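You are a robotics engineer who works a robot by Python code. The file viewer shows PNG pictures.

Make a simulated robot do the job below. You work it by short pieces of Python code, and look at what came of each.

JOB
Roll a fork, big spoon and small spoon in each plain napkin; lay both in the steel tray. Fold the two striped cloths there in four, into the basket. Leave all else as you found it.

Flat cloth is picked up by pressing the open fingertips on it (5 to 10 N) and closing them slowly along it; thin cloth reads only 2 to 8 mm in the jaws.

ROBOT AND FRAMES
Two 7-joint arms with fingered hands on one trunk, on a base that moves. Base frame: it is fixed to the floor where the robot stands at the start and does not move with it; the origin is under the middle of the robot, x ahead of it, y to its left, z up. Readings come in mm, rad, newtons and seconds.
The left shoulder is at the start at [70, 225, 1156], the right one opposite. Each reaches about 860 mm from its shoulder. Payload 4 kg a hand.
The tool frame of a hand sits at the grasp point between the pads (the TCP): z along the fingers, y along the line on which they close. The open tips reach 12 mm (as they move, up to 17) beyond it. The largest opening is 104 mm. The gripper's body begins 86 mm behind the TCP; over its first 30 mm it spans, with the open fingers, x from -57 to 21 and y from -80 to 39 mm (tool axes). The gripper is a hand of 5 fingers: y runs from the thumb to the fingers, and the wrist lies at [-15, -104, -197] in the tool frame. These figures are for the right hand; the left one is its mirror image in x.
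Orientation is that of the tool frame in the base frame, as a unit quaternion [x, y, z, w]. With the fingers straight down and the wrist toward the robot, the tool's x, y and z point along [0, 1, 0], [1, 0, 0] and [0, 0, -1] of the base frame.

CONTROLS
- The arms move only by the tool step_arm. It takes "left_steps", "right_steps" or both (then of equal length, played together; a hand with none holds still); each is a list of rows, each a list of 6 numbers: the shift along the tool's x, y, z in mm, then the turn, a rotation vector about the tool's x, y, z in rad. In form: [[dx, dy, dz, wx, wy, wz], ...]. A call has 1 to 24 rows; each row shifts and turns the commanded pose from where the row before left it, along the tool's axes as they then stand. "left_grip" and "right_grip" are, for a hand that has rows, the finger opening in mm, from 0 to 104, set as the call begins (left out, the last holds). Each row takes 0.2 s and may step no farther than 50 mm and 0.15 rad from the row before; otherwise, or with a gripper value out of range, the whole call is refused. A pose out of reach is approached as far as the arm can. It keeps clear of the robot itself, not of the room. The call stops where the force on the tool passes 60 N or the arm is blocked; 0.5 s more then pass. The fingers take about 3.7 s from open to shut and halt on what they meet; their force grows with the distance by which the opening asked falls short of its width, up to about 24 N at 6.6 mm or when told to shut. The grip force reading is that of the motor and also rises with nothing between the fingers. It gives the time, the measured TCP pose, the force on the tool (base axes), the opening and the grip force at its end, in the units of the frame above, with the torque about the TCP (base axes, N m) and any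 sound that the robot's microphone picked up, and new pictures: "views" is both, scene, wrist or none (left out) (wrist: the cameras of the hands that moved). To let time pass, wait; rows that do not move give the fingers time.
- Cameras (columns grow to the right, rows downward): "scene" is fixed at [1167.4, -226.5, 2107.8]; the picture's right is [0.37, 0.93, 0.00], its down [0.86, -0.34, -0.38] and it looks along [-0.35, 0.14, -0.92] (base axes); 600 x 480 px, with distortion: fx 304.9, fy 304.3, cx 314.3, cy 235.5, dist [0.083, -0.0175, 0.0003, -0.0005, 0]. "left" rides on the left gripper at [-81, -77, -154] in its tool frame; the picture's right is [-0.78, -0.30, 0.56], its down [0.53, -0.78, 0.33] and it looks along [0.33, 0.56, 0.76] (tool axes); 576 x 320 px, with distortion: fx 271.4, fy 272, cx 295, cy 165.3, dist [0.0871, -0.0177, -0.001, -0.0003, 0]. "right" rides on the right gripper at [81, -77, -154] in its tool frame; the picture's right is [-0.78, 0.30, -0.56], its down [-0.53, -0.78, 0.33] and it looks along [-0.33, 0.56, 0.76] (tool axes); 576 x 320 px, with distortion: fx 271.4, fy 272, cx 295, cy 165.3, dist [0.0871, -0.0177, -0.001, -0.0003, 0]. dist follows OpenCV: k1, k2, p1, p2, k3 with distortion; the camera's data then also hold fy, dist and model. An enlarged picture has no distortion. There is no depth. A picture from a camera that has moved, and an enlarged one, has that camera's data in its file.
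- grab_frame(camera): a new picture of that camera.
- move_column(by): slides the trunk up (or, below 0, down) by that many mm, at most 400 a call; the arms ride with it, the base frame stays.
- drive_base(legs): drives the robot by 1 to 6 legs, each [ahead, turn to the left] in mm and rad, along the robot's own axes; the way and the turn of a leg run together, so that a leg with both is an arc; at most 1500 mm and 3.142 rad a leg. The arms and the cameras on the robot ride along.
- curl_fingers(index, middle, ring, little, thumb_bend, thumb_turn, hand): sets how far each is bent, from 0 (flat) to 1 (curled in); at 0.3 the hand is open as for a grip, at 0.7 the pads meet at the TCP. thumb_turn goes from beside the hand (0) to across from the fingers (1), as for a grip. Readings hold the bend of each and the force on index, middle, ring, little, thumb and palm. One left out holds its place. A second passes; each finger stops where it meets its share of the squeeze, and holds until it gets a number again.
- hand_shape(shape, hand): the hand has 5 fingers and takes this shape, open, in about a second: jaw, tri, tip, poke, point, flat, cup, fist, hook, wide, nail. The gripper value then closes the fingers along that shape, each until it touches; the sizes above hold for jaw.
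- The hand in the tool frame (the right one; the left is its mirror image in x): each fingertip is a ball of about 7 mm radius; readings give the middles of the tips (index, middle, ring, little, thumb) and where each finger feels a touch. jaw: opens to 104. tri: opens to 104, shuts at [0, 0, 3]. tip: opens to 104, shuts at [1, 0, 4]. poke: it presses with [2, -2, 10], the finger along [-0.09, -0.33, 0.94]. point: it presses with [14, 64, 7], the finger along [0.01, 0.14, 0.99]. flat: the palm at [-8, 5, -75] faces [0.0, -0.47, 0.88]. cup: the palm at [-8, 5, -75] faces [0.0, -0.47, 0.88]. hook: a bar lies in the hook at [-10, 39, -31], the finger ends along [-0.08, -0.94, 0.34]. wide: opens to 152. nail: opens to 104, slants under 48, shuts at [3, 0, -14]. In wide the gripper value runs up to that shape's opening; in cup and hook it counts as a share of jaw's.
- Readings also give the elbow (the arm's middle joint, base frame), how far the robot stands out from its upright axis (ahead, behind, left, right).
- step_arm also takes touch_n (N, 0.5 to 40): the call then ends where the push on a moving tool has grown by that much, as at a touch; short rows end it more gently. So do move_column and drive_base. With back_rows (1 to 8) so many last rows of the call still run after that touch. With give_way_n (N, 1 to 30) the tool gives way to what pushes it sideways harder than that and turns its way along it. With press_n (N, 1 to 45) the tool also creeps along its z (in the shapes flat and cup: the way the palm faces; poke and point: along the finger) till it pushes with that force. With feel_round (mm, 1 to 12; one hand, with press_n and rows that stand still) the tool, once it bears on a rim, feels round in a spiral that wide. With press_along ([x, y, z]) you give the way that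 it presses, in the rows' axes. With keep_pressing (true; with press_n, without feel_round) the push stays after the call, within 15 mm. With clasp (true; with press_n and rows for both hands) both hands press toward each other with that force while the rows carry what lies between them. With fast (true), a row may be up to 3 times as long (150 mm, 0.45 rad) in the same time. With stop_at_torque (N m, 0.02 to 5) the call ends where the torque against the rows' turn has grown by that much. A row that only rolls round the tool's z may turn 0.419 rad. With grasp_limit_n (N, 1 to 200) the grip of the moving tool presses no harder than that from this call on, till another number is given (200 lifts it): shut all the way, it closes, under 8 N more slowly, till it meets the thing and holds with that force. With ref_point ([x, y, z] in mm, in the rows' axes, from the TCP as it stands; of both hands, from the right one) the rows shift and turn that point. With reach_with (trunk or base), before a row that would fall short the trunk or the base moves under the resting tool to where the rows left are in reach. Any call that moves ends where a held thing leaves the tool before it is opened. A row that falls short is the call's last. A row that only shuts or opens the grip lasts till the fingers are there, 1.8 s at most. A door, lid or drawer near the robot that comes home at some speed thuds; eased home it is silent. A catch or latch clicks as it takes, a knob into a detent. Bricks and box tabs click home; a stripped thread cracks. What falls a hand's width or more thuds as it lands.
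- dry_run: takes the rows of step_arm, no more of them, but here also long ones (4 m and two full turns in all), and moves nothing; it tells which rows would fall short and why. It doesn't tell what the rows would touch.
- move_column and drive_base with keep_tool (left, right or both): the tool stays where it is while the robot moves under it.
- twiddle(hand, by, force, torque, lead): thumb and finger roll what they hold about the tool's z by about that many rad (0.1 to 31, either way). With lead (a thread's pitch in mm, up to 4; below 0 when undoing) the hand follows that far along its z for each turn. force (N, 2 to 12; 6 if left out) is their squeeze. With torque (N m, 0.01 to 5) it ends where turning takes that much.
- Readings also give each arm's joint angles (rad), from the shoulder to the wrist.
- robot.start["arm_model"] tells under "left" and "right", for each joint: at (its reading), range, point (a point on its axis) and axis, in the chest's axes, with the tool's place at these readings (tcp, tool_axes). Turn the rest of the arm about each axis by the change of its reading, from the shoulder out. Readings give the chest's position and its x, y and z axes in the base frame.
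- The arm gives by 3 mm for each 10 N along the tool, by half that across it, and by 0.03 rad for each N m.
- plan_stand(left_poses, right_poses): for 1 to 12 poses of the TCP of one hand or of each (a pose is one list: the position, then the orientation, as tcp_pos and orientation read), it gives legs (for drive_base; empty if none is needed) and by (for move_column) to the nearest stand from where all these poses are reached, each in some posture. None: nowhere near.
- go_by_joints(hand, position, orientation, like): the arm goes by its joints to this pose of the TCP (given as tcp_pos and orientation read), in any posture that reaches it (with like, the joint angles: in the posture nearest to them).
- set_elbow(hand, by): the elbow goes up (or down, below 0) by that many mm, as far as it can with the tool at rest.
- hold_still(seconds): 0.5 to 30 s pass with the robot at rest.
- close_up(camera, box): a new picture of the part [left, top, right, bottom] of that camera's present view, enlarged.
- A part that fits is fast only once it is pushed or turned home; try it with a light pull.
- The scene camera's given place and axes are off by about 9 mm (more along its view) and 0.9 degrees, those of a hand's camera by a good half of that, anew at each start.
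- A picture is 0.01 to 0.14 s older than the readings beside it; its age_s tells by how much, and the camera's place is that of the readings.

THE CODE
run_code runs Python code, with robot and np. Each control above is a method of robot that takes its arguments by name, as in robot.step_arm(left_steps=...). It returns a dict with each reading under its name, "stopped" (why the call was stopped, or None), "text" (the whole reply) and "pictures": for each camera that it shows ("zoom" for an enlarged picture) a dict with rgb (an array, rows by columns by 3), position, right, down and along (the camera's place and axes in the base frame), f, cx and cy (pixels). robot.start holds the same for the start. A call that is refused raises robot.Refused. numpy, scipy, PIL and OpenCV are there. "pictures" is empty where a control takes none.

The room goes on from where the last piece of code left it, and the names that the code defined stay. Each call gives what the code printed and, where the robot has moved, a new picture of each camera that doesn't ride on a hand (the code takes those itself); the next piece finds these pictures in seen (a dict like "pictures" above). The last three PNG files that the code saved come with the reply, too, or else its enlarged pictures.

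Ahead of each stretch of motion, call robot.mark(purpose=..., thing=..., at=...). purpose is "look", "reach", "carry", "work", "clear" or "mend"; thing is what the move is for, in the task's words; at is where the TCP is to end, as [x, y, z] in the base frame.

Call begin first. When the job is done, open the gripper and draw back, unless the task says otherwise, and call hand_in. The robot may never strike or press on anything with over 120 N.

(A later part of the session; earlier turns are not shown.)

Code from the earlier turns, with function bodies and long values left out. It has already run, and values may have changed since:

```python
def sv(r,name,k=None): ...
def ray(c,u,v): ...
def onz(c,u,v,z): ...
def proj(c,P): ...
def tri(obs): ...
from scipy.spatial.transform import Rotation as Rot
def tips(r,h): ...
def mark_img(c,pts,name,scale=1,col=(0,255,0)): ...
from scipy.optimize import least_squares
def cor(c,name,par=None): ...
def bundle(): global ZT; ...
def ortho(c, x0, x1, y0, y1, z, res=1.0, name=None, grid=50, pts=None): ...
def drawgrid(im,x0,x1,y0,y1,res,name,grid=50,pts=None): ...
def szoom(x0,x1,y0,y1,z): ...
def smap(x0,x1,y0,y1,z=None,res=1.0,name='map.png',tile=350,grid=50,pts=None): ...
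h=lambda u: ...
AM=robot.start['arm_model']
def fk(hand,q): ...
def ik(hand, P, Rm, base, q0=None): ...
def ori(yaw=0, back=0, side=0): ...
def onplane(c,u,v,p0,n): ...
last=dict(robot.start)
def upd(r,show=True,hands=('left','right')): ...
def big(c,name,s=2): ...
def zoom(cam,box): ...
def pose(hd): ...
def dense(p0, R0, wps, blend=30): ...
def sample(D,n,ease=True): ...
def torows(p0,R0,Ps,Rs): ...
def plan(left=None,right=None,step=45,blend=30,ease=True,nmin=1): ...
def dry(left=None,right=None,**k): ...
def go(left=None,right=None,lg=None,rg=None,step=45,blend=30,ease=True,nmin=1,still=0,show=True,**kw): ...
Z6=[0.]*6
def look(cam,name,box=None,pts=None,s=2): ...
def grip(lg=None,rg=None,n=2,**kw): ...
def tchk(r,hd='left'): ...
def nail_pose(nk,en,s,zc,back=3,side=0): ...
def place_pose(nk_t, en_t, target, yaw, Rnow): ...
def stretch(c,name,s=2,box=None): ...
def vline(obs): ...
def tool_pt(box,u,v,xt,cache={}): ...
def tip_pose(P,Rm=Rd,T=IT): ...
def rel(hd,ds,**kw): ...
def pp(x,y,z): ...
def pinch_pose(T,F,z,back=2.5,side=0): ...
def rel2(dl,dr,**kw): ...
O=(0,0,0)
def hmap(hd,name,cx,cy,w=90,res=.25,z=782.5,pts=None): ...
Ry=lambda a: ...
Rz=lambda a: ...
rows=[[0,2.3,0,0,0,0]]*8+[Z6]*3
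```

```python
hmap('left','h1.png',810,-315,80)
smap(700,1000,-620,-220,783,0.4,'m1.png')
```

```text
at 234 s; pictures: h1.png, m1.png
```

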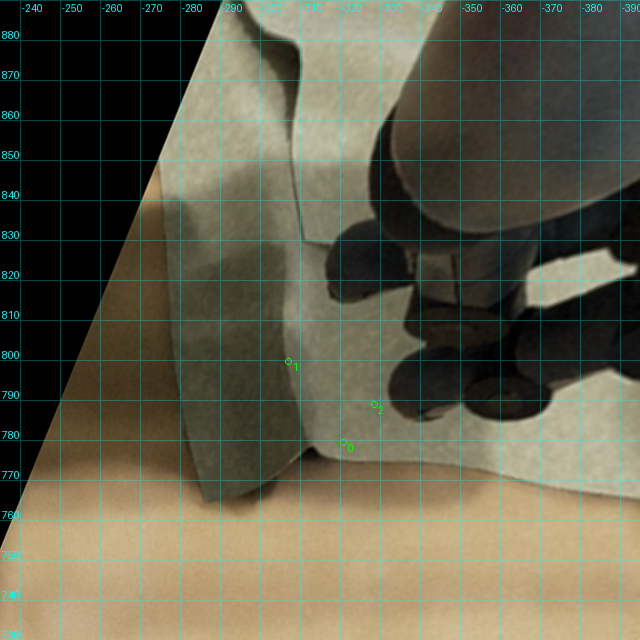

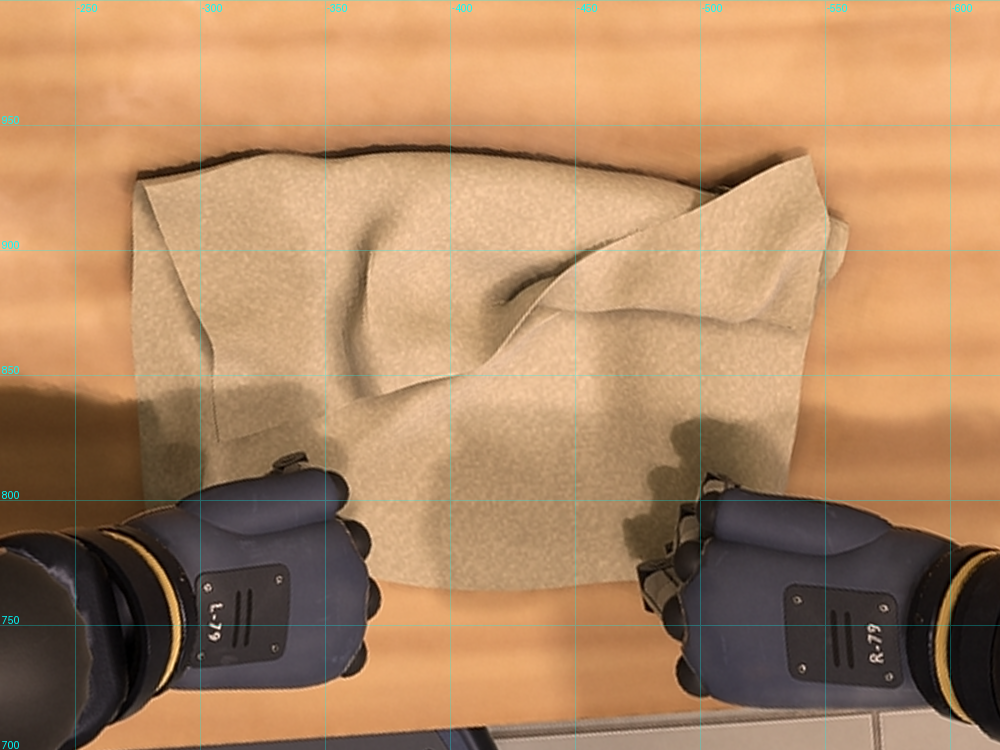

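```python
robot.mark(purpose='mend',thing='beige napkin, left near corner',at=[791,-315,792])
P,R_,w=pinch_pose((792,-286),(790,-344),803,back=0.6)
pr,Rr=pose('right')
print(P,w)
r=go(left=[(P+[0,0,14],R_),(P+[0,0,2],R_)],right=[(pr+[0,10,-6],Rr)],lg=w,nmin=7,still=2)
print(tips(last,'left'))
hmap('left','h1.png',800,-315,70)
```

```text
[ 791. -315.  803.] 43.534472514187634
t 235.5 stopped: None
  left [791.7, -315.2, 805.0] F [-0.3, -0.5, 0.1] w 44.7 gf 0.0 ff [0.1, 0.0, 0.0, 0.0, 0.0, 0.0] elb [725.0, 89.0, 1009.0]
  right [783.5, -492.2, 815.3] F [-0.1, 0.9, -1.0] w 0.0 gf 23.8 ff [0.0, 0.1, 0.0, 0.1, 0.1, 0.0] elb [656.0, -751.0, 1237.0]
[[ 781.268 -343.127  801.488]
 [ 799.621 -344.663  801.259]
 [ 816.868 -309.159  861.612]
 [ 828.133 -307.981  866.181]
 [ 792.969 -285.847  801.722]]
at 236 s; pictures: scene, h1.png
```

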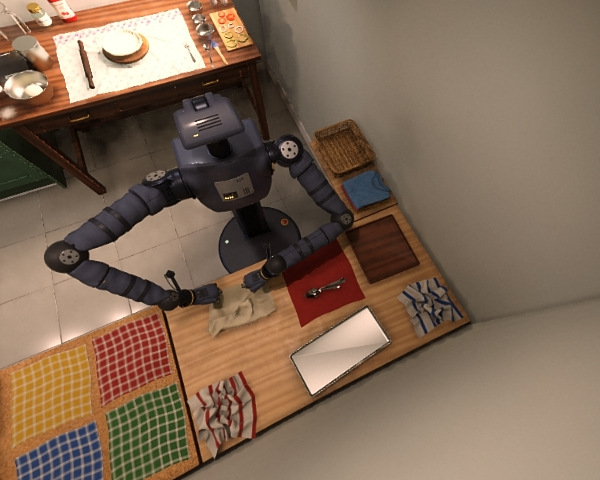

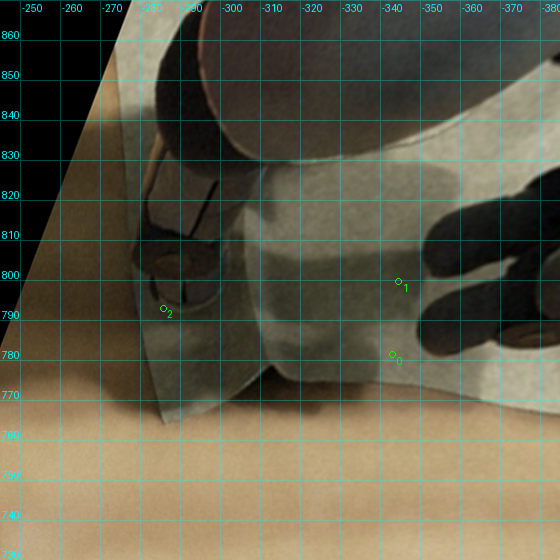

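```python
r=rel('left',[(0,-1,-5),(0,-1,-5),O,O,O,O],press_n=9)
rows=[[0,0.5,0,0,0,0]]*8+[Z6]*3
r=upd(robot.step_arm(left_steps=rows,left_grip=0,press_n=9),True,('left',))
print(last['left_fingertips'])
look('left','l.png',[220,150,380,290])
```

```text
t 237.2 stopped: None
  left [791.2, -319.7, 791.7] F [-0.5, -2.5, 6.4] w 33.9 gf 1.7 ff [0.0, 0.1, 0.0, 0.1, 0.5, 0.0] elb [722.0, 85.0, 1002.0]
t 240.6 stopped: stopped in row 11 (left hand): the held thing left the tool; the commanded pose is now the measured one
  left [792.1, -323.6, 793.3] F [-0.7, -0.6, 4.8] w 0.0 gf 0.1 ff [0.0, 0.1, 0.0, 0.0, 0.0, 0.1] elb [723.0, 81.0, 1001.0]
[[-8.6, 5.7, 4.6], [9.2, 2.0, 3.5], [24.1, -6.9, -56.0], [35.9, -7.6, -62.2], [-1.9, -1.1, 1.6]]
at 241 s; pictures: scene, l.png
```

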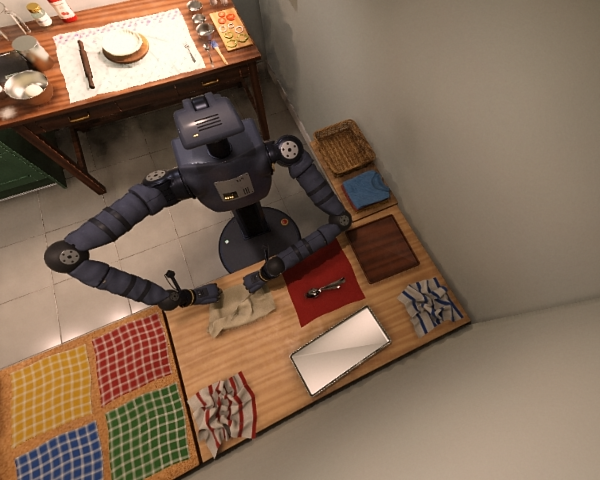

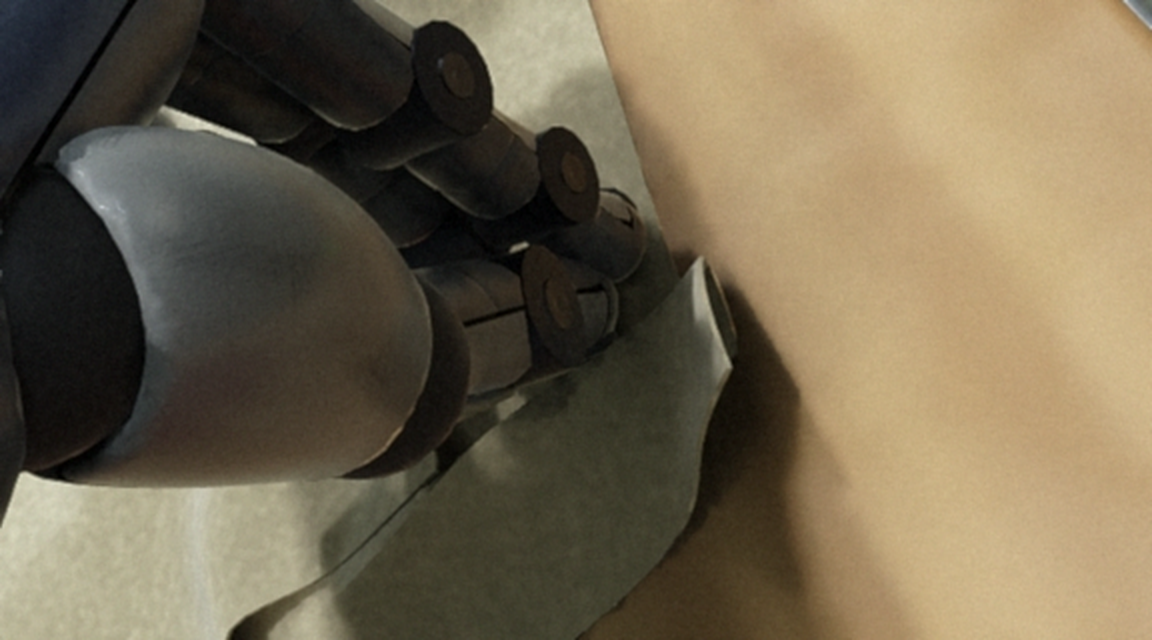

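```python
robot.mark(purpose='mend',thing='beige napkin, left near corner',at=[792,-318,815])
r=rel('left',[(0,0,10),(0,0,14)])
r=rel('left',[(0,3,0),(0,3,0),O,O,O,O,O,O],left_grip=50)
print(last['left_fingertips'])
hmap('left','h1.png',800,-315,70)
look('right','r2.png',[270,30,430,150])
```

```text
t 242.3 stopped: None
  left [792.0, -323.2, 815.2] F [0.1, -0.5, -0.3] w 0.0 gf 23.9 ff [0.0, 0.1, 0.1, 0.1, 0.1, 0.0] elb [728.0, 83.0, 1011.0]
t 244.3 stopped: None
  left [792.4, -317.0, 814.8] F [-0.3, -1.8, 0.1] w 50.6 gf 0.0 ff [0.0, 0.0, 0.0, 0.0, 0.0, 0.0] elb [726.0, 88.0, 1011.0]
[[-9.1, 31.4, 4.7], [9.1, 31.3, 3.7], [24.1, -7.0, -56.1], [37.2, -8.2, -61.8], [0.8, -32.7, 2.7]]
at 244 s; pictures: scene, h1.png, r2.png
```

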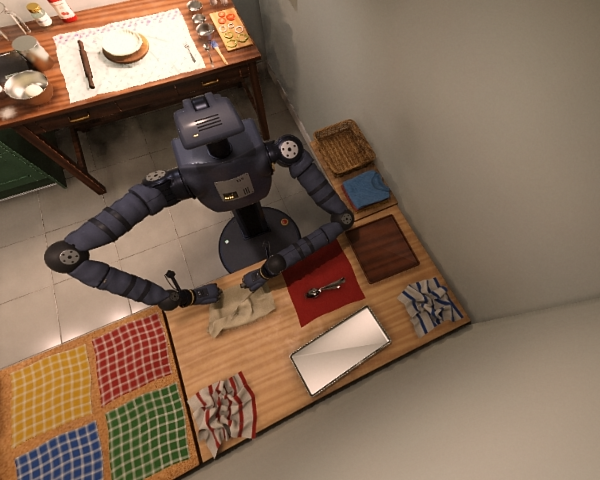

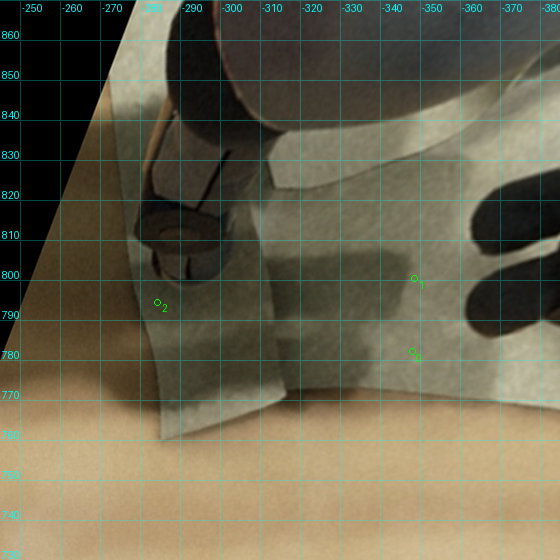

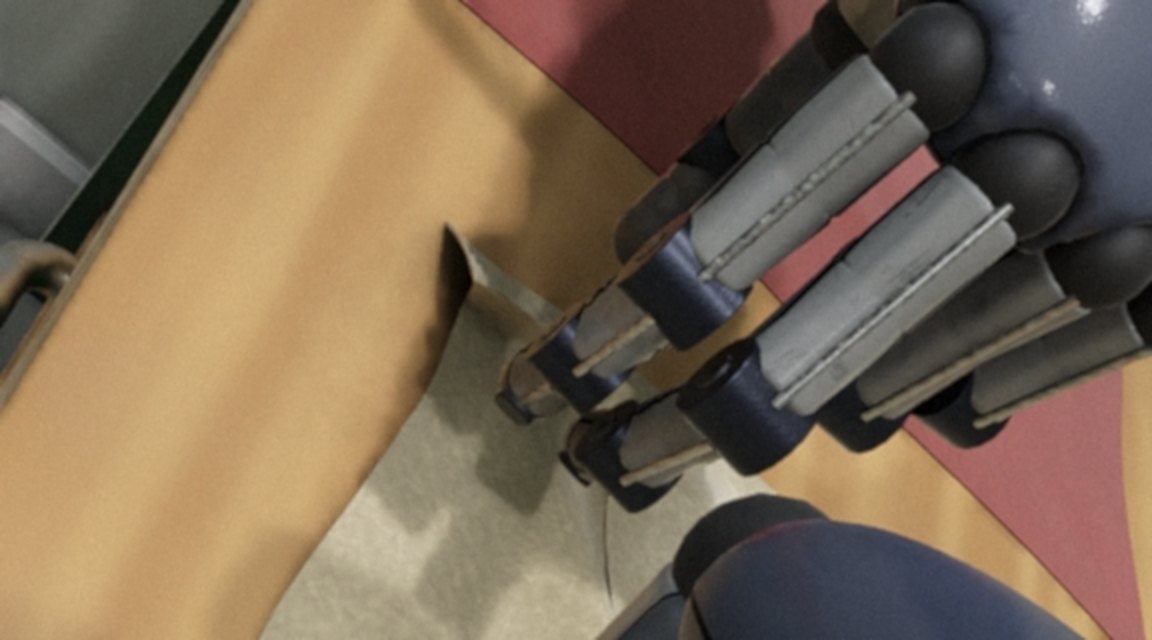

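```python
robot.mark(purpose='mend',thing='beige napkin, left near corner',at=[789,-316,792])
P,R_,w=pinch_pose((787,-286),(789,-350),803,back=1.5)
r=go(left=[(P+[0,0,-6],R_)],nmin=3)
r=rel('left',[(0,0,-3),O,O,O,O],press_n=7)
print(last['left_fingertips']);print(tips(last,'left'))
look('left','l0.png',[200,130,400,310])
for w_ in (30,14):
    r=upd(robot.step_arm(left_steps=[Z6]*4,left_grip=w_,press_n=7),True,('left',))
    print(last['left_fingertips'])
    look('left','l%d.png'%w_,[200,130,400,310])
```

```text
t 245.4 stopped: None
  left [787.4, -318.0, 796.8] F [2.2, -1.5, -0.6] w 50.6 gf 0.0 ff [0.0, 0.0, 0.0, 0.0, 0.0, 0.0] elb [717.0, 92.0, 999.0]
t 246.6 stopped: None
  left [787.8, -318.3, 793.1] F [0.3, -1.2, 6.9] w 50.4 gf 0.1 ff [0.0, 0.1, 0.1, 0.0, 0.2, 0.0] elb [717.0, 90.0, 997.0]
[[-9.1, 31.4, 4.7], [9.1, 31.3, 3.7], [24.1, -7.0, -56.1], [37.2, -8.2, -61.8], [0.3, -33.7, 2.5]]
[[ 779.601 -350.03   788.997]
 [ 797.787 -349.4    790.062]
 [ 811.455 -309.51   849.138]
 [ 824.491 -307.83   854.861]
 [ 787.169 -284.661  789.926]]
t 248.5 stopped: None
  left [787.7, -319.3, 790.9] F [1.2, -1.2, 7.5] w 16.9 gf 1.3 ff [0.0, 0.1, 0.0, 0.0, 0.6, 0.0] elb [715.0, 90.0, 995.0]
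[[-8.2, 10.8, 1.7], [8.8, 12.3, 2.8], [24.8, -6.0, -63.0], [36.3, -7.1, -67.9], [-0.6, -9.5, 1.2]]
t 250.0 stopped: None
  left [787.5, -319.6, 791.4] F [0.8, -1.6, 7.7] w 11.0 gf 0.6 ff [0.0, 0.0, 0.0, 0.0, 1.1, 0.1] elb [715.0, 90.0, 995.0]
[[-8.1, 10.0, 3.3], [8.5, 9.7, 2.4], [25.0, -7.5, -59.5], [36.2, -8.2, -64.8], [-1.0, -7.7, 0.9]]
at 250 s; pictures: scene, l0.png, l30.png, l14.png
```

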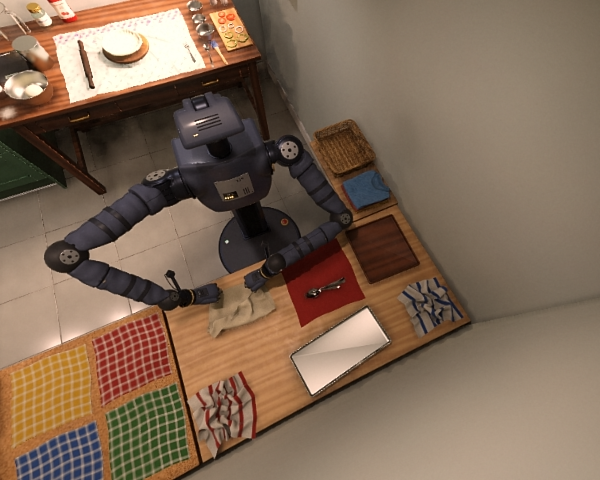

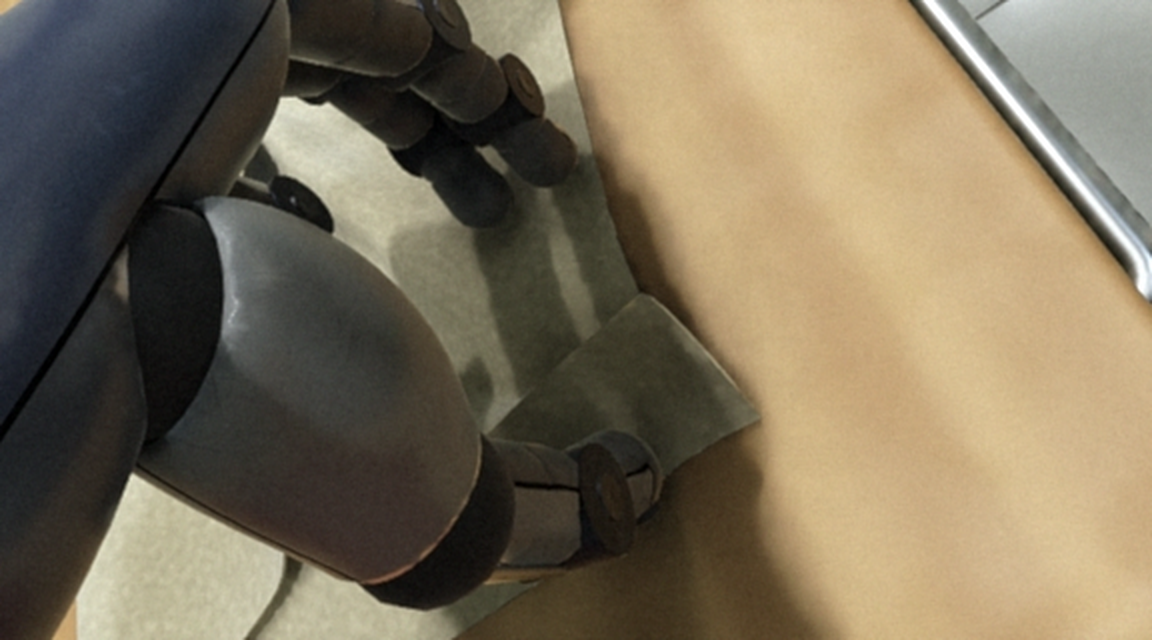

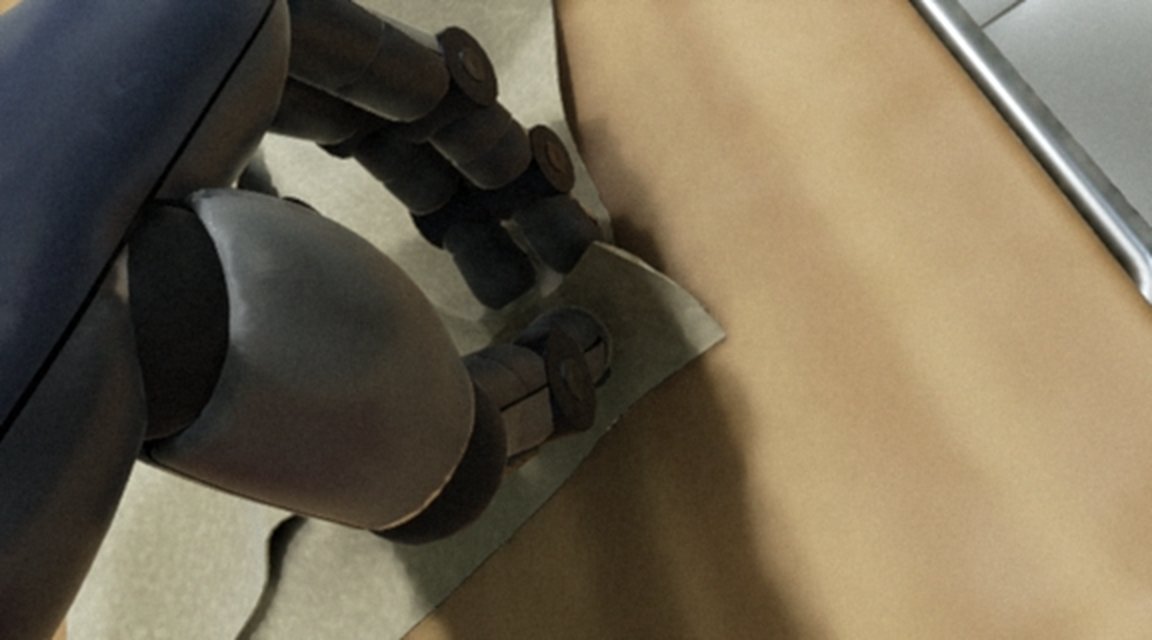

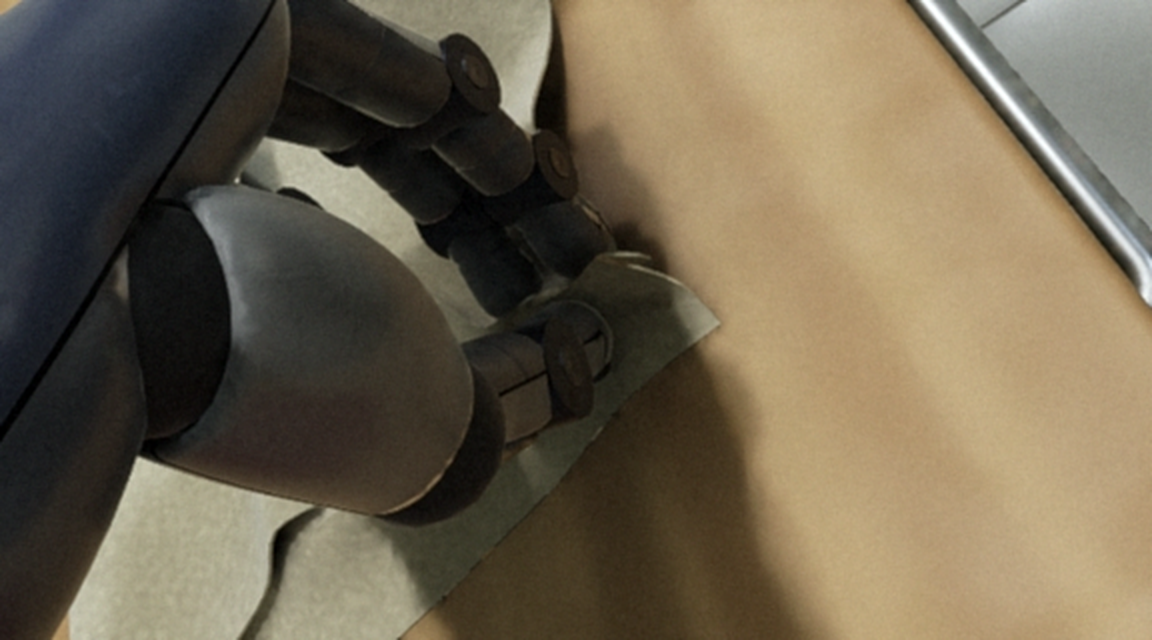

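```python
r=upd(robot.step_arm(left_steps=[Z6]*4,left_grip=0,press_n=7,grasp_limit_n=9),True,('left',))
print(last['left_fingertips'])
look('left','l0.png',[200,130,400,310])
r=rel('left',[(0,0,8),(0,0,12),O])
print(last['left_fingertips'])
look('left','l1.png',[200,130,400,310])
look('right','r2.png',[270,30,430,150])
```

```text
t 251.5 stopped: None
  left [787.2, -320.0, 791.6] F [1.0, -1.7, 7.0] w 5.5 gf 8.5 ff [0.0, 0.0, 0.0, 0.0, 0.4, 0.1] elb [715.0, 90.0, 995.0]
[[-7.7, 7.3, 3.0], [9.5, 8.2, 3.6], [24.8, -4.8, -65.3], [36.7, -4.7, -69.0], [0.5, -7.8, 1.8]]
t 252.6 stopped: None
  left [787.6, -318.3, 807.0] F [-1.3, -1.3, -0.1] w 4.2 gf 9.1 ff [0.0, 0.0, 0.1, 0.1, 0.0, 0.1] elb [719.0, 92.0, 1002.0]
[[-9.2, 6.7, 3.0], [8.1, 6.2, 3.7], [25.1, -3.8, -65.0], [36.7, -4.7, -69.0], [-0.8, -7.7, 1.8]]
at 253 s; pictures: scene, l0.png, l1.png, r2.png
```

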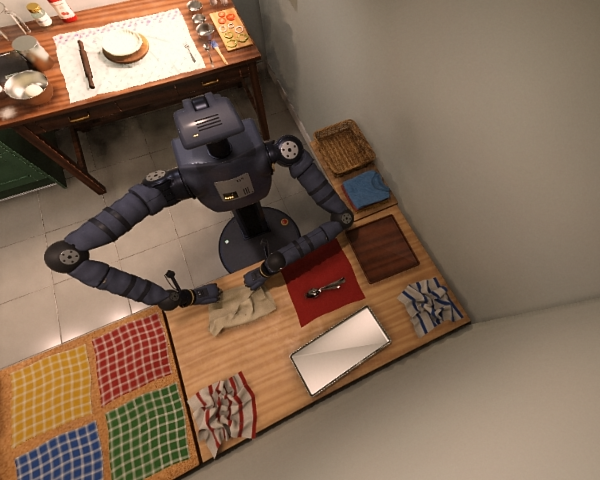

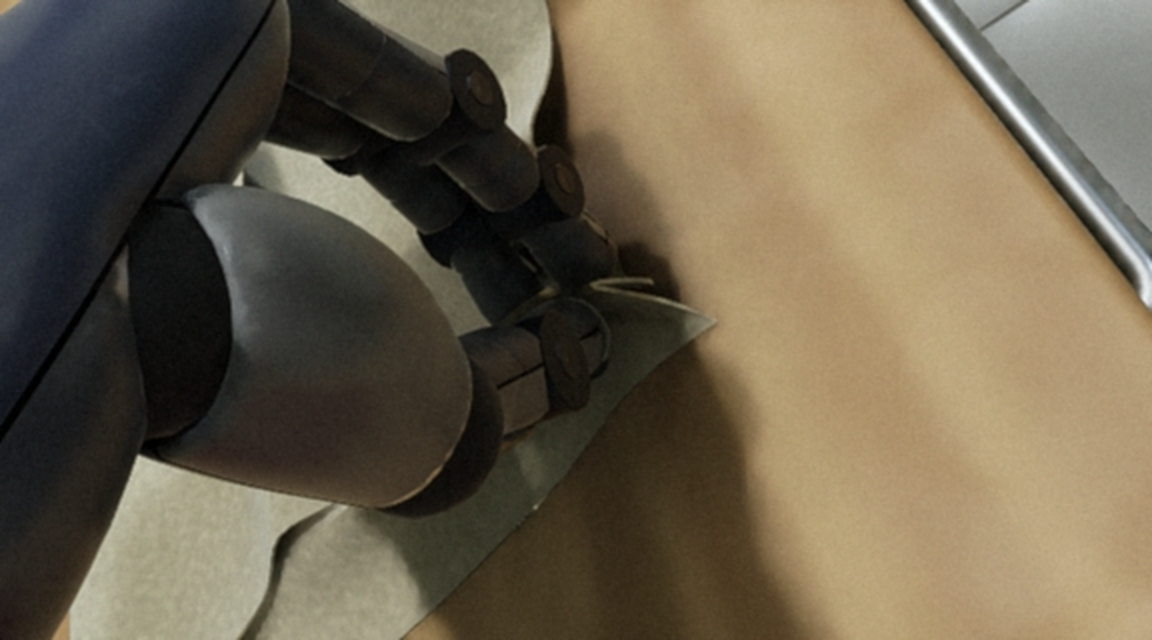

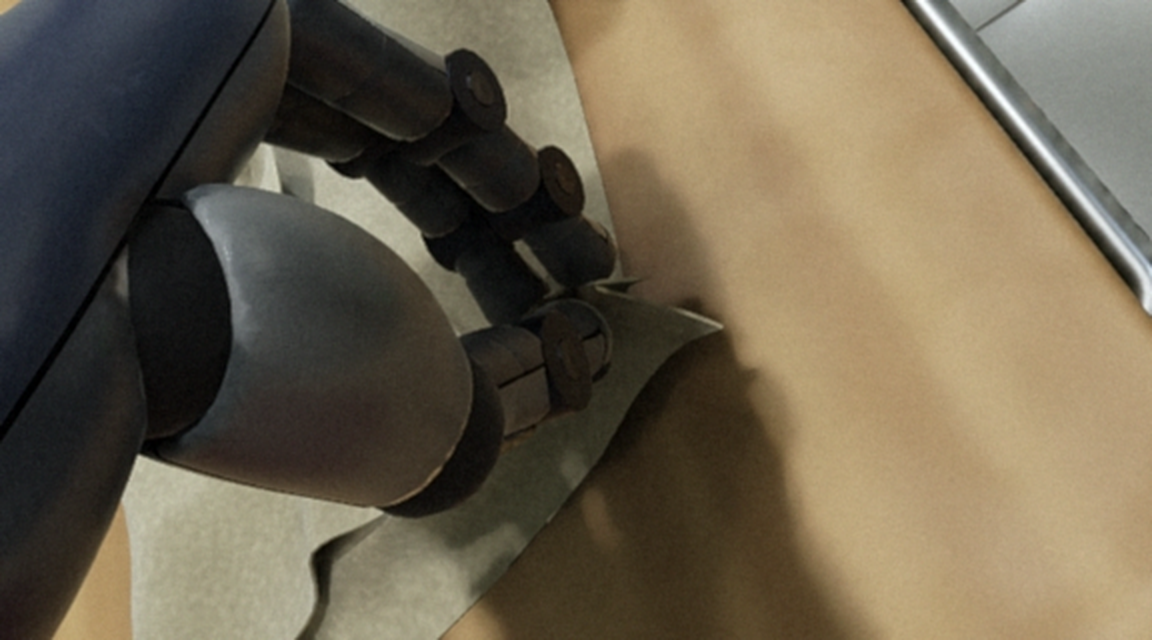

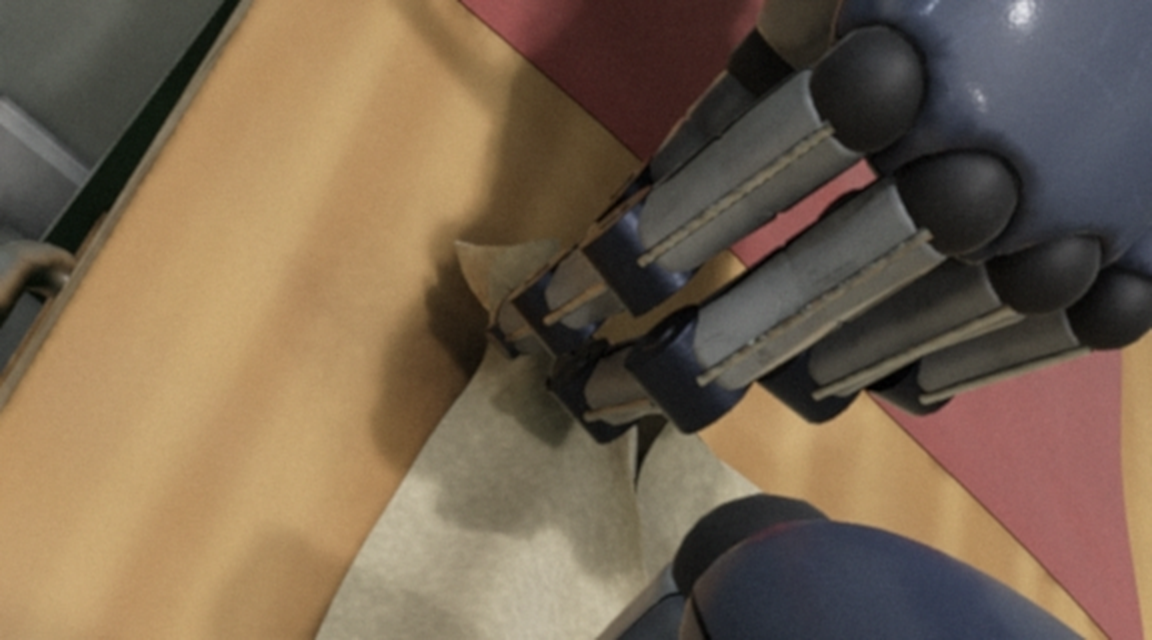

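```python
pl,Rl=pose('left');pr,Rr=pose('right')
def wp(y,R0_,pts): return [(np.array([x,y,z],float),Ry(a)@R0_) for x,z,a in pts]
ptsL=[(812,850,5),(860,882,15),(915,880,25),(960,858,32),(990,830,38)]
ptsR=[(806,850,5),(852,880,15),(905,878,25),(950,856,32),(980,830,38)]
dry(left=wp(-321,Rl,ptsL),right=wp(-492,Rr,ptsR))
print(last['chest position'])
```

```text
8 rows; left hand would fall short: row 6, 7, 8 (row 6: the arm is stretched; short by 6.0 mm and 0.017 rad; no clear posture reaches the last pose from here; it does with the base 100.0 mm ahead and 0.0 to the left and the trunk moved by -150.0; with reach_with the robot looks for a place from which the rows are in reach)
right hand would fall short: row 4, 5, 6, 7, 8 (row 4: joint 1, 5 at its end (1 is at the shoulder); short by 19.0 mm and 0.07 rad; no clear posture reaches the last pose from here; it does with the base 100.0 mm ahead and 0.0 to the left; it does with the tool turned by [0.017, -0.524, -0.035] rad about the base axes; with reach_with the robot looks for a place from which the rows are in reach)
left fingertips at the last pose, as now bent (base frame): [[981.0, -328.0, 833.0], [995.0, -327.0, 823.0], [1049.0, -314.0, 866.0], [1062.0, -313.0, 862.0], [988.0, -313.0, 829.0]]
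right fingertips at the last pose, as now bent (base frame): [[972.0, -492.0, 833.0], [984.0, -490.0, 822.0], [1040.0, -495.0, 867.0], [1052.0, -495.0, 863.0], [978.0, -501.0, 827.0]]
[395.9, -264.2, 1165.3]
at 253 s; pictures: scene
```

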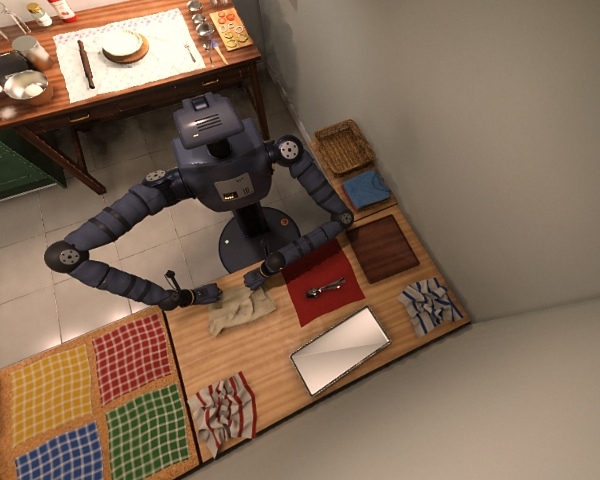

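```python
def wp(y,R0_,pts,yawsign=1): return [(np.array([x,y,z],float),Ry(a)@Rz(yawsign*yw)@R0_) for x,z,a,yw in pts]
print(np.round(last['right_joint angles'],2),np.round(last['left_joint angles'],2))
for name,pts in dict(
 A=[(812,850,0,0),(860,882,3,0),(915,880,8,0),(960,858,10,0),(985,830,10,0)],
 B=[(812,850,5,5),(860,882,10,15),(915,880,18,25),(960,858,22,30),(985,830,25,30)],
 C=[(725,812,0,0),(750,850,5,0),(795,882,15,0),(850,880,25,0),(895,858,32,0),(920,830,38,0)],
 D=[(725,812,0,0),(750,850,5,5),(795,882,15,15),(850,880,25,25),(895,858,32,30),(920,830,38,30)]).items():
    print(name);r=robot.dry_run(**{hd+'_steps':v for hd,v in plan(wp(-321,Rl,pts,1),wp(-492,Rr,[(x-8,z,a,w) for x,z,a,w in pts],-1)).items()});print('\n'.join(l[:230] for l in r['text'].split('\n') if 'fingertips' not in l))
```

```text
[-1.11  2.18  0.41  1.98  2.6  -0.48 -1.66] [ 1.    0.45 -1.44  1.87  1.18 -0.94 -0.22]
A
right hand would fall short: row 5, 6, 7, 8 (row 5: joint 1, 5 at its end (1 is at the shoulder); short by 16.0 mm and 0.017 rad; another posture of the arm reaches the last pose; with reach_with the robot looks for a place from w
B
right hand would fall short: row 6, 7, 8 (row 6: joint 1, 5 at its end (1 is at the shoulder); short by 34.0 mm and 0.07 rad; another posture of the arm reaches the last pose; with reach_with the robot looks for a place from which
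C
right hand would fall short: row 6, 7, 8, 9 (row 6: joint 1, 5 at its end (1 is at the shoulder); short by 12.0 mm and 0.035 rad; another posture of the arm reaches the last pose; with reach_with the robot looks for a place from w
D
right hand would fall short: row 8, 9, 10 (row 8: joint 1, 5 at its end (1 is at the shoulder); short by 13.0 mm and 0.035 rad; another posture of the arm reaches the last pose; with reach_with the robot looks for a place from whi
at 253 s; pictures: scene
```

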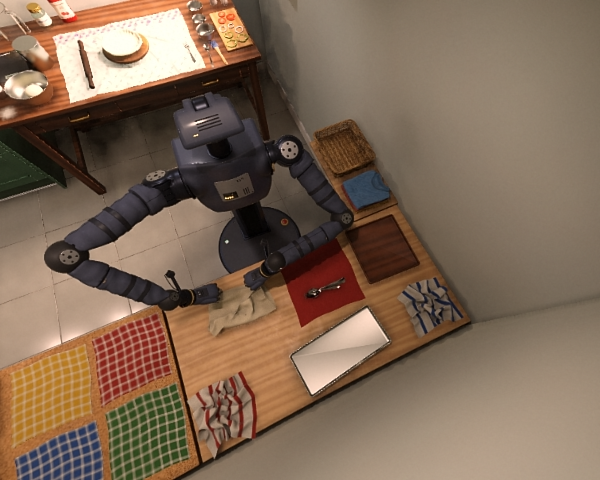

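```python
def selfmotion(hand,q0,sign,n=300,ds=0.03):
    rg=np.array(AM[hand]['range']);q=np.array(q0,float);p0,R0_,_=fk(hand,q);out=[];prev=None
    def e(q):
        a,b,_=fk(hand,q);return np.r_[a-p0,Rot.from_matrix(b@R0_.T).as_rotvec()*300]
    for k in range(n):
        J=np.array([(e(q+np.eye(7)[i]*1e-5)-e(q))/1e-5 for i in range(7)]).T
        v=np.linalg.svd(J)[2][-1]
        if prev is None:
            dz=fk(hand,q+v*.01)[2][3][2]-fk(hand,q)[2][3][2]
            if dz*sign<0:v=-v
        elif v@prev<0:v=-v
        prev=v;q=q+v*ds
        q=q-np.linalg.pinv(J)@e(q)
        out.append((q.copy(),fk(hand,q)[2][3]))
        if (q<rg[:,0]).any() or (q>rg[:,1]).any():break
    return out
o=selfmotion('right',last['right_joint angles'],-1)
for q,e in o[::12]+o[-1:]: print(q.round(2),(e+np.array(last['chest position'])).round())
```

```text
[-1.11  2.18  0.42  1.98  2.58 -0.49 -1.64] [ 648. -756. 1235.]
[-1.15  2.13  0.49  1.98  2.47 -0.52 -1.55] [ 640. -764. 1223.]
at 253 s; pictures: none, as the robot has not moved
```

```python
def follow(hand,wps,base,q0=None,show=True):
    q=np.array(last[hand+'_joint angles']) if q0 is None else q0;res=[]
    Rc=Rot.from_euler('z',base[2]).as_matrix();c=np.array([base[0],base[1],base[3]]);rg=np.array(AM[hand]['range'])
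    for P,Rm in wps:
        p=Rc.T@(np.array(P)-c);Rt=Rc.T@Rm;s=np.clip(q,rg[:,0]+.041,rg[:,1]-.041)
        def f(q):
            a,b,_=fk(hand,q);return np.r_[a-p,Rot.from_matrix(b@Rt.T).as_rotvec()*300,(q-s)*.5]
        r=least_squares(f,s,bounds=(rg[:,0]+.04,rg[:,1]-.04));q=r.x
        res.append((round(float(np.linalg.norm(r.fun[:6])),1),q.round(2),(Rc@fk(hand,q)[2][3]+c).round()))
    if show: print(hand,[x[0] for x in res],res[-1][1],res[-1][2])
    return res
PA=dict(
 A=[(812,850,0,0),(860,882,3,0),(915,880,8,0),(960,858,10,0),(985,830,10,0)],
 B=[(812,850,5,5),(860,882,10,15),(915,880,18,25),(960,858,22,30),(985,830,25,30)],
 C=[(725,812,0,0),(750,850,5,0),(795,882,15,0),(850,880,25,0),(895,858,32,0),(920,830,38,0)],
 D=[(725,812,0,0),(750,850,5,5),(795,882,15,15),(850,880,25,25),(895,858,32,30),(920,830,38,30)])
for cz in (1165,1080,1000):
  for name,pts in PA.items():
    print(cz,name,end=' ');follow('right',[(pr,Rr)]+wp(-492,Rr,[(x-8,z,a,w) for x,z,a,w in pts],-1),(396,-264,.015,cz))
    print(cz,name,end=' ');follow('left',[(pl,Rl)]+wp(-321,Rl,pts,1),(396,-264,.015,cz))
print(last['trunk travel left (down, up)'])
```

```text
1165 A right [0.0, 0.0, 0.0, 19.3, 60.2, 89.2] [-1.11  2.49  0.51  1.49  2.82 -0.83 -1.58] [ 721. -675. 1269.]
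1165 A left [0.0, 0.0, 0.0, 0.0, 0.0, 0.0] [ 1.19  0.03 -1.2   0.74  1.7  -1.25 -0.97] [ 772.  -42. 1048.]
1165 B right [0.0, 0.0, 0.0, 6.5, 43.5, 79.8] [-1.11  2.53  0.47  1.46  2.82 -0.74 -1.01] [ 726. -667. 1271.]
1165 B left [0.0, 0.0, 0.0, 0.0, 0.0, 0.0] [ 1.2   0.03 -1.24  0.76  1.58 -1.22 -0.33] [ 773.  -43. 1053.]
1165 C right [0.0, 0.0, 0.0, 0.0, 27.8, 81.6, 126.0] [-1.11  2.45  0.51  1.52  2.82 -1.12 -1.35] [ 714. -686. 1265.]
1165 C left [0.0, 0.0, 0.0, 0.0, 0.0, 0.0, 0.0] [ 1.21 -0.18 -1.14  0.24  1.86 -1.61 -1.  ] [ 767. -111. 1059.]
1165 D right [0.0, 0.0, 0.0, 0.0, 0.0, 31.5, 75.3] [-1.11  2.5   0.45  1.52  2.82 -0.88 -0.92] [ 722. -674. 1269.]
1165 D left [0.0, 0.0, 0.0, 0.0, 0.0, 0.0, 0.0] [ 1.13  0.08 -1.21  0.91  1.62 -1.35 -0.16] [ 764.  -24. 1031.]
1080 A right [0.0, 0.0, 0.0, 0.0, 20.4, 47.2] [-1.11  2.49  0.63  1.33  2.82 -1.07 -1.53] [ 721. -675. 1185.]
1080 A left [0.0, 0.0, 0.0, 0.0, 0.0, 0.0] [ 1.3   0.08 -1.17  0.87  1.72 -1.34 -0.82] [782. -26. 998.]
1080 B right [0.0, 0.0, 0.0, 0.0, 1.9, 36.8] [-1.11  2.53  0.58  1.3   2.82 -0.99 -0.97] [ 726. -666. 1187.]
1080 B left [0.0, 0.0, 0.0, 0.0, 0.0, 0.0] [ 1.32  0.08 -1.22  0.88  1.62 -1.32 -0.2 ] [ 784.  -27. 1006.]
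1080 C right [0.0, 0.0, 0.0, 0.0, 0.0, 43.5, 86.6] [-1.11  2.45  0.64  1.4   2.82 -1.33 -1.27] [ 713. -686. 1181.]
1080 C left [0.0, 0.0, 0.0, 0.0, 0.0, 0.0, 0.0] [ 1.25 -0.02 -1.11  0.64  1.91 -1.63 -0.71] [779. -59. 986.]
1080 D right [0.0, 0.0, 0.0, 0.0, 0.0, 0.0, 31.6] [-1.11  2.5   0.57  1.38  2.82 -1.13 -0.86] [ 721. -674. 1185.]
1080 D left [0.0, 0.0, 0.0, 0.0, 0.0, 0.0, 0.0] [ 1.26  0.13 -1.19  1.03  1.69 -1.44 -0.03] [778. -10. 985.]
1000 A right [0.0, 0.0, 0.0, 0.0, 0.0, 16.5] [-1.11  2.51  0.76  1.16  2.82 -1.3  -1.47] [ 724. -668. 1109.]
1000 A left [0.0, 0.0, 0.0, 0.0, 0.0, 0.0] [ 1.42  0.08 -1.13  0.9   1.76 -1.43 -0.73] [790. -25. 958.]
1000 B right [0.0, 0.0, 0.0, 0.0, 0.0, 9.5] [-1.11  2.53  0.72  1.14  2.79 -1.23 -0.91] [ 727. -664. 1109.]
1000 B left [0.0, 0.0, 0.0, 0.0, 0.0, 0.0] [ 1.45  0.08 -1.2   0.9   1.68 -1.41 -0.13] [791. -26. 969.]
1000 C right [0.0, 0.0, 0.0, 0.0, 0.0, 16.7, 57.8] [-1.11  2.45  0.77  1.28  2.82 -1.53 -1.18] [ 715. -684. 1104.]
1000 C left [0.0, 0.0, 0.0, 0.0, 0.0, 0.0, 0.0] [ 1.36  0.01 -1.08  0.73  1.96 -1.69 -0.56] [787. -48. 940.]
1000 D right [0.0, 0.0, 0.0, 0.0, 0.0, 0.0, 0.0] [-1.11  2.5   0.69  1.22  2.82 -1.36 -0.8 ] [ 723. -670. 1108.]
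1000 D left [0.0, 0.0, 0.0, 0.0, 0.0, 0.0, 0.0] [ 1.39  0.13 -1.18  1.06  1.78 -1.52  0.06] [787.  -7. 948.]
[-660.0, 280.0]
at 253 s; pictures: none, as the robot has not moved
```

```python
robot.mark(purpose='work',thing='beige napkin, roll the near edge over the cutlery',at=[920,-321,830])
r=upd(robot.move_column(by=-160,keep_tool='both'),True,('left','right'))
print(last['chest position'],np.round(last['right_joint angles'],2),last['left_fingertips'],last['right_fingertips'])
pl,Rl=pose('left');pr,Rr=pose('right')
pts=PA['D']
WL=wp(-321,Rl,pts,1);WR=wp(-492,Rr,[(x-6,z,a,w) for x,z,a,w in pts],-1)
dry(left=WL,right=WR);
```

```text
t 255.4 stopped: None
  left [788.0, -318.9, 807.7] F [0.7, -2.2, -2.2] w 4.2 gf 8.8 ff [0.0, 0.1, 0.0, 0.0, 0.0, 0.0] elb [756.0, 87.0, 921.0]
  right [783.7, -491.7, 815.7] F [1.0, 2.1, -1.5] w 0.0 gf 24.6 ff [0.1, 0.1, 0.1, 0.1, 0.1, 0.0] elb [584.0, -758.0, 1160.0]
[395.7, -264.0, 1007.8] [-0.53  2.16  0.27  2.1   2.65 -0.78 -1.43] [[-9.2, 6.7, 3.0], [8.1, 6.2, 3.7], [25.1, -3.8, -65.0], [36.7, -4.7, -69.0], [-0.8, -7.7, 1.8]] [[7.4, 0.4, 3.7], [-7.9, 1.2, 3.2], [-25.4, -4.0, -65.6], [-37.0, -4.9, -69.7], [0.0, -9.3, 3.4]]
10 rows; every row is in reach
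left fingertips at the last pose, as now bent (base frame): [[915.0, -331.0, 829.0], [926.0, -321.0, 821.0], [974.0, -302.0, 869.0], [985.0, -295.0, 867.0], [914.0, -314.0, 831.0]]
right fingertips at the last pose, as now bent (base frame): [[906.0, -488.0, 832.0], [917.0, -494.0, 822.0], [970.0, -507.0, 870.0], [981.0, -513.0, 866.0], [909.0, -500.0, 830.0]]
at 255 s; pictures: scene
```

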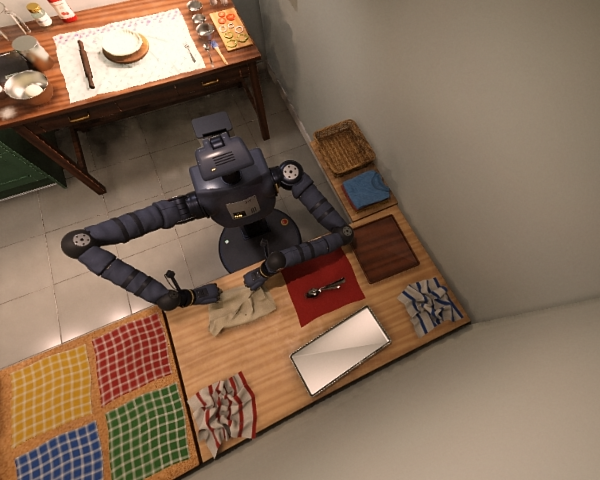

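```python
r=go(left=[(np.array([722,-321,812.]),Rl)],right=[(np.array([720,-490,812.]),Rr)],step=18)
print(last['left_fingertips'],last['right_fingertips'])
smap(660,980,-620,-220,783,0.4,'m1.png')
look('right','r.png');look('left','l.png')
```

```text
t 257.1 stopped: None
  left [721.9, -320.8, 811.9] F [0.5, -0.8, -1.6] w 4.2 gf 9.4 ff [0.0, 0.1, 0.0, 0.0, 0.0, 0.1] elb [756.0, 86.0, 919.0]
  right [719.9, -489.5, 811.7] F [-0.4, 1.5, -1.3] w 0.0 gf 24.3 ff [0.0, 0.0, 0.0, 0.0, 0.1, 0.1] elb [530.0, -791.0, 1124.0]
[[-9.2, 6.7, 3.0], [8.1, 6.2, 3.7], [25.1, -3.8, -65.0], [36.7, -4.7, -69.0], [-0.8, -7.7, 1.8]] [[7.4, 0.4, 3.7], [-7.9, 1.2, 3.2], [-25.4, -4.0, -65.6], [-37.0, -4.9, -69.7], [0.0, -9.3, 3.4]]
at 257 s; pictures: scene, m1.png, r.png, l.png
```

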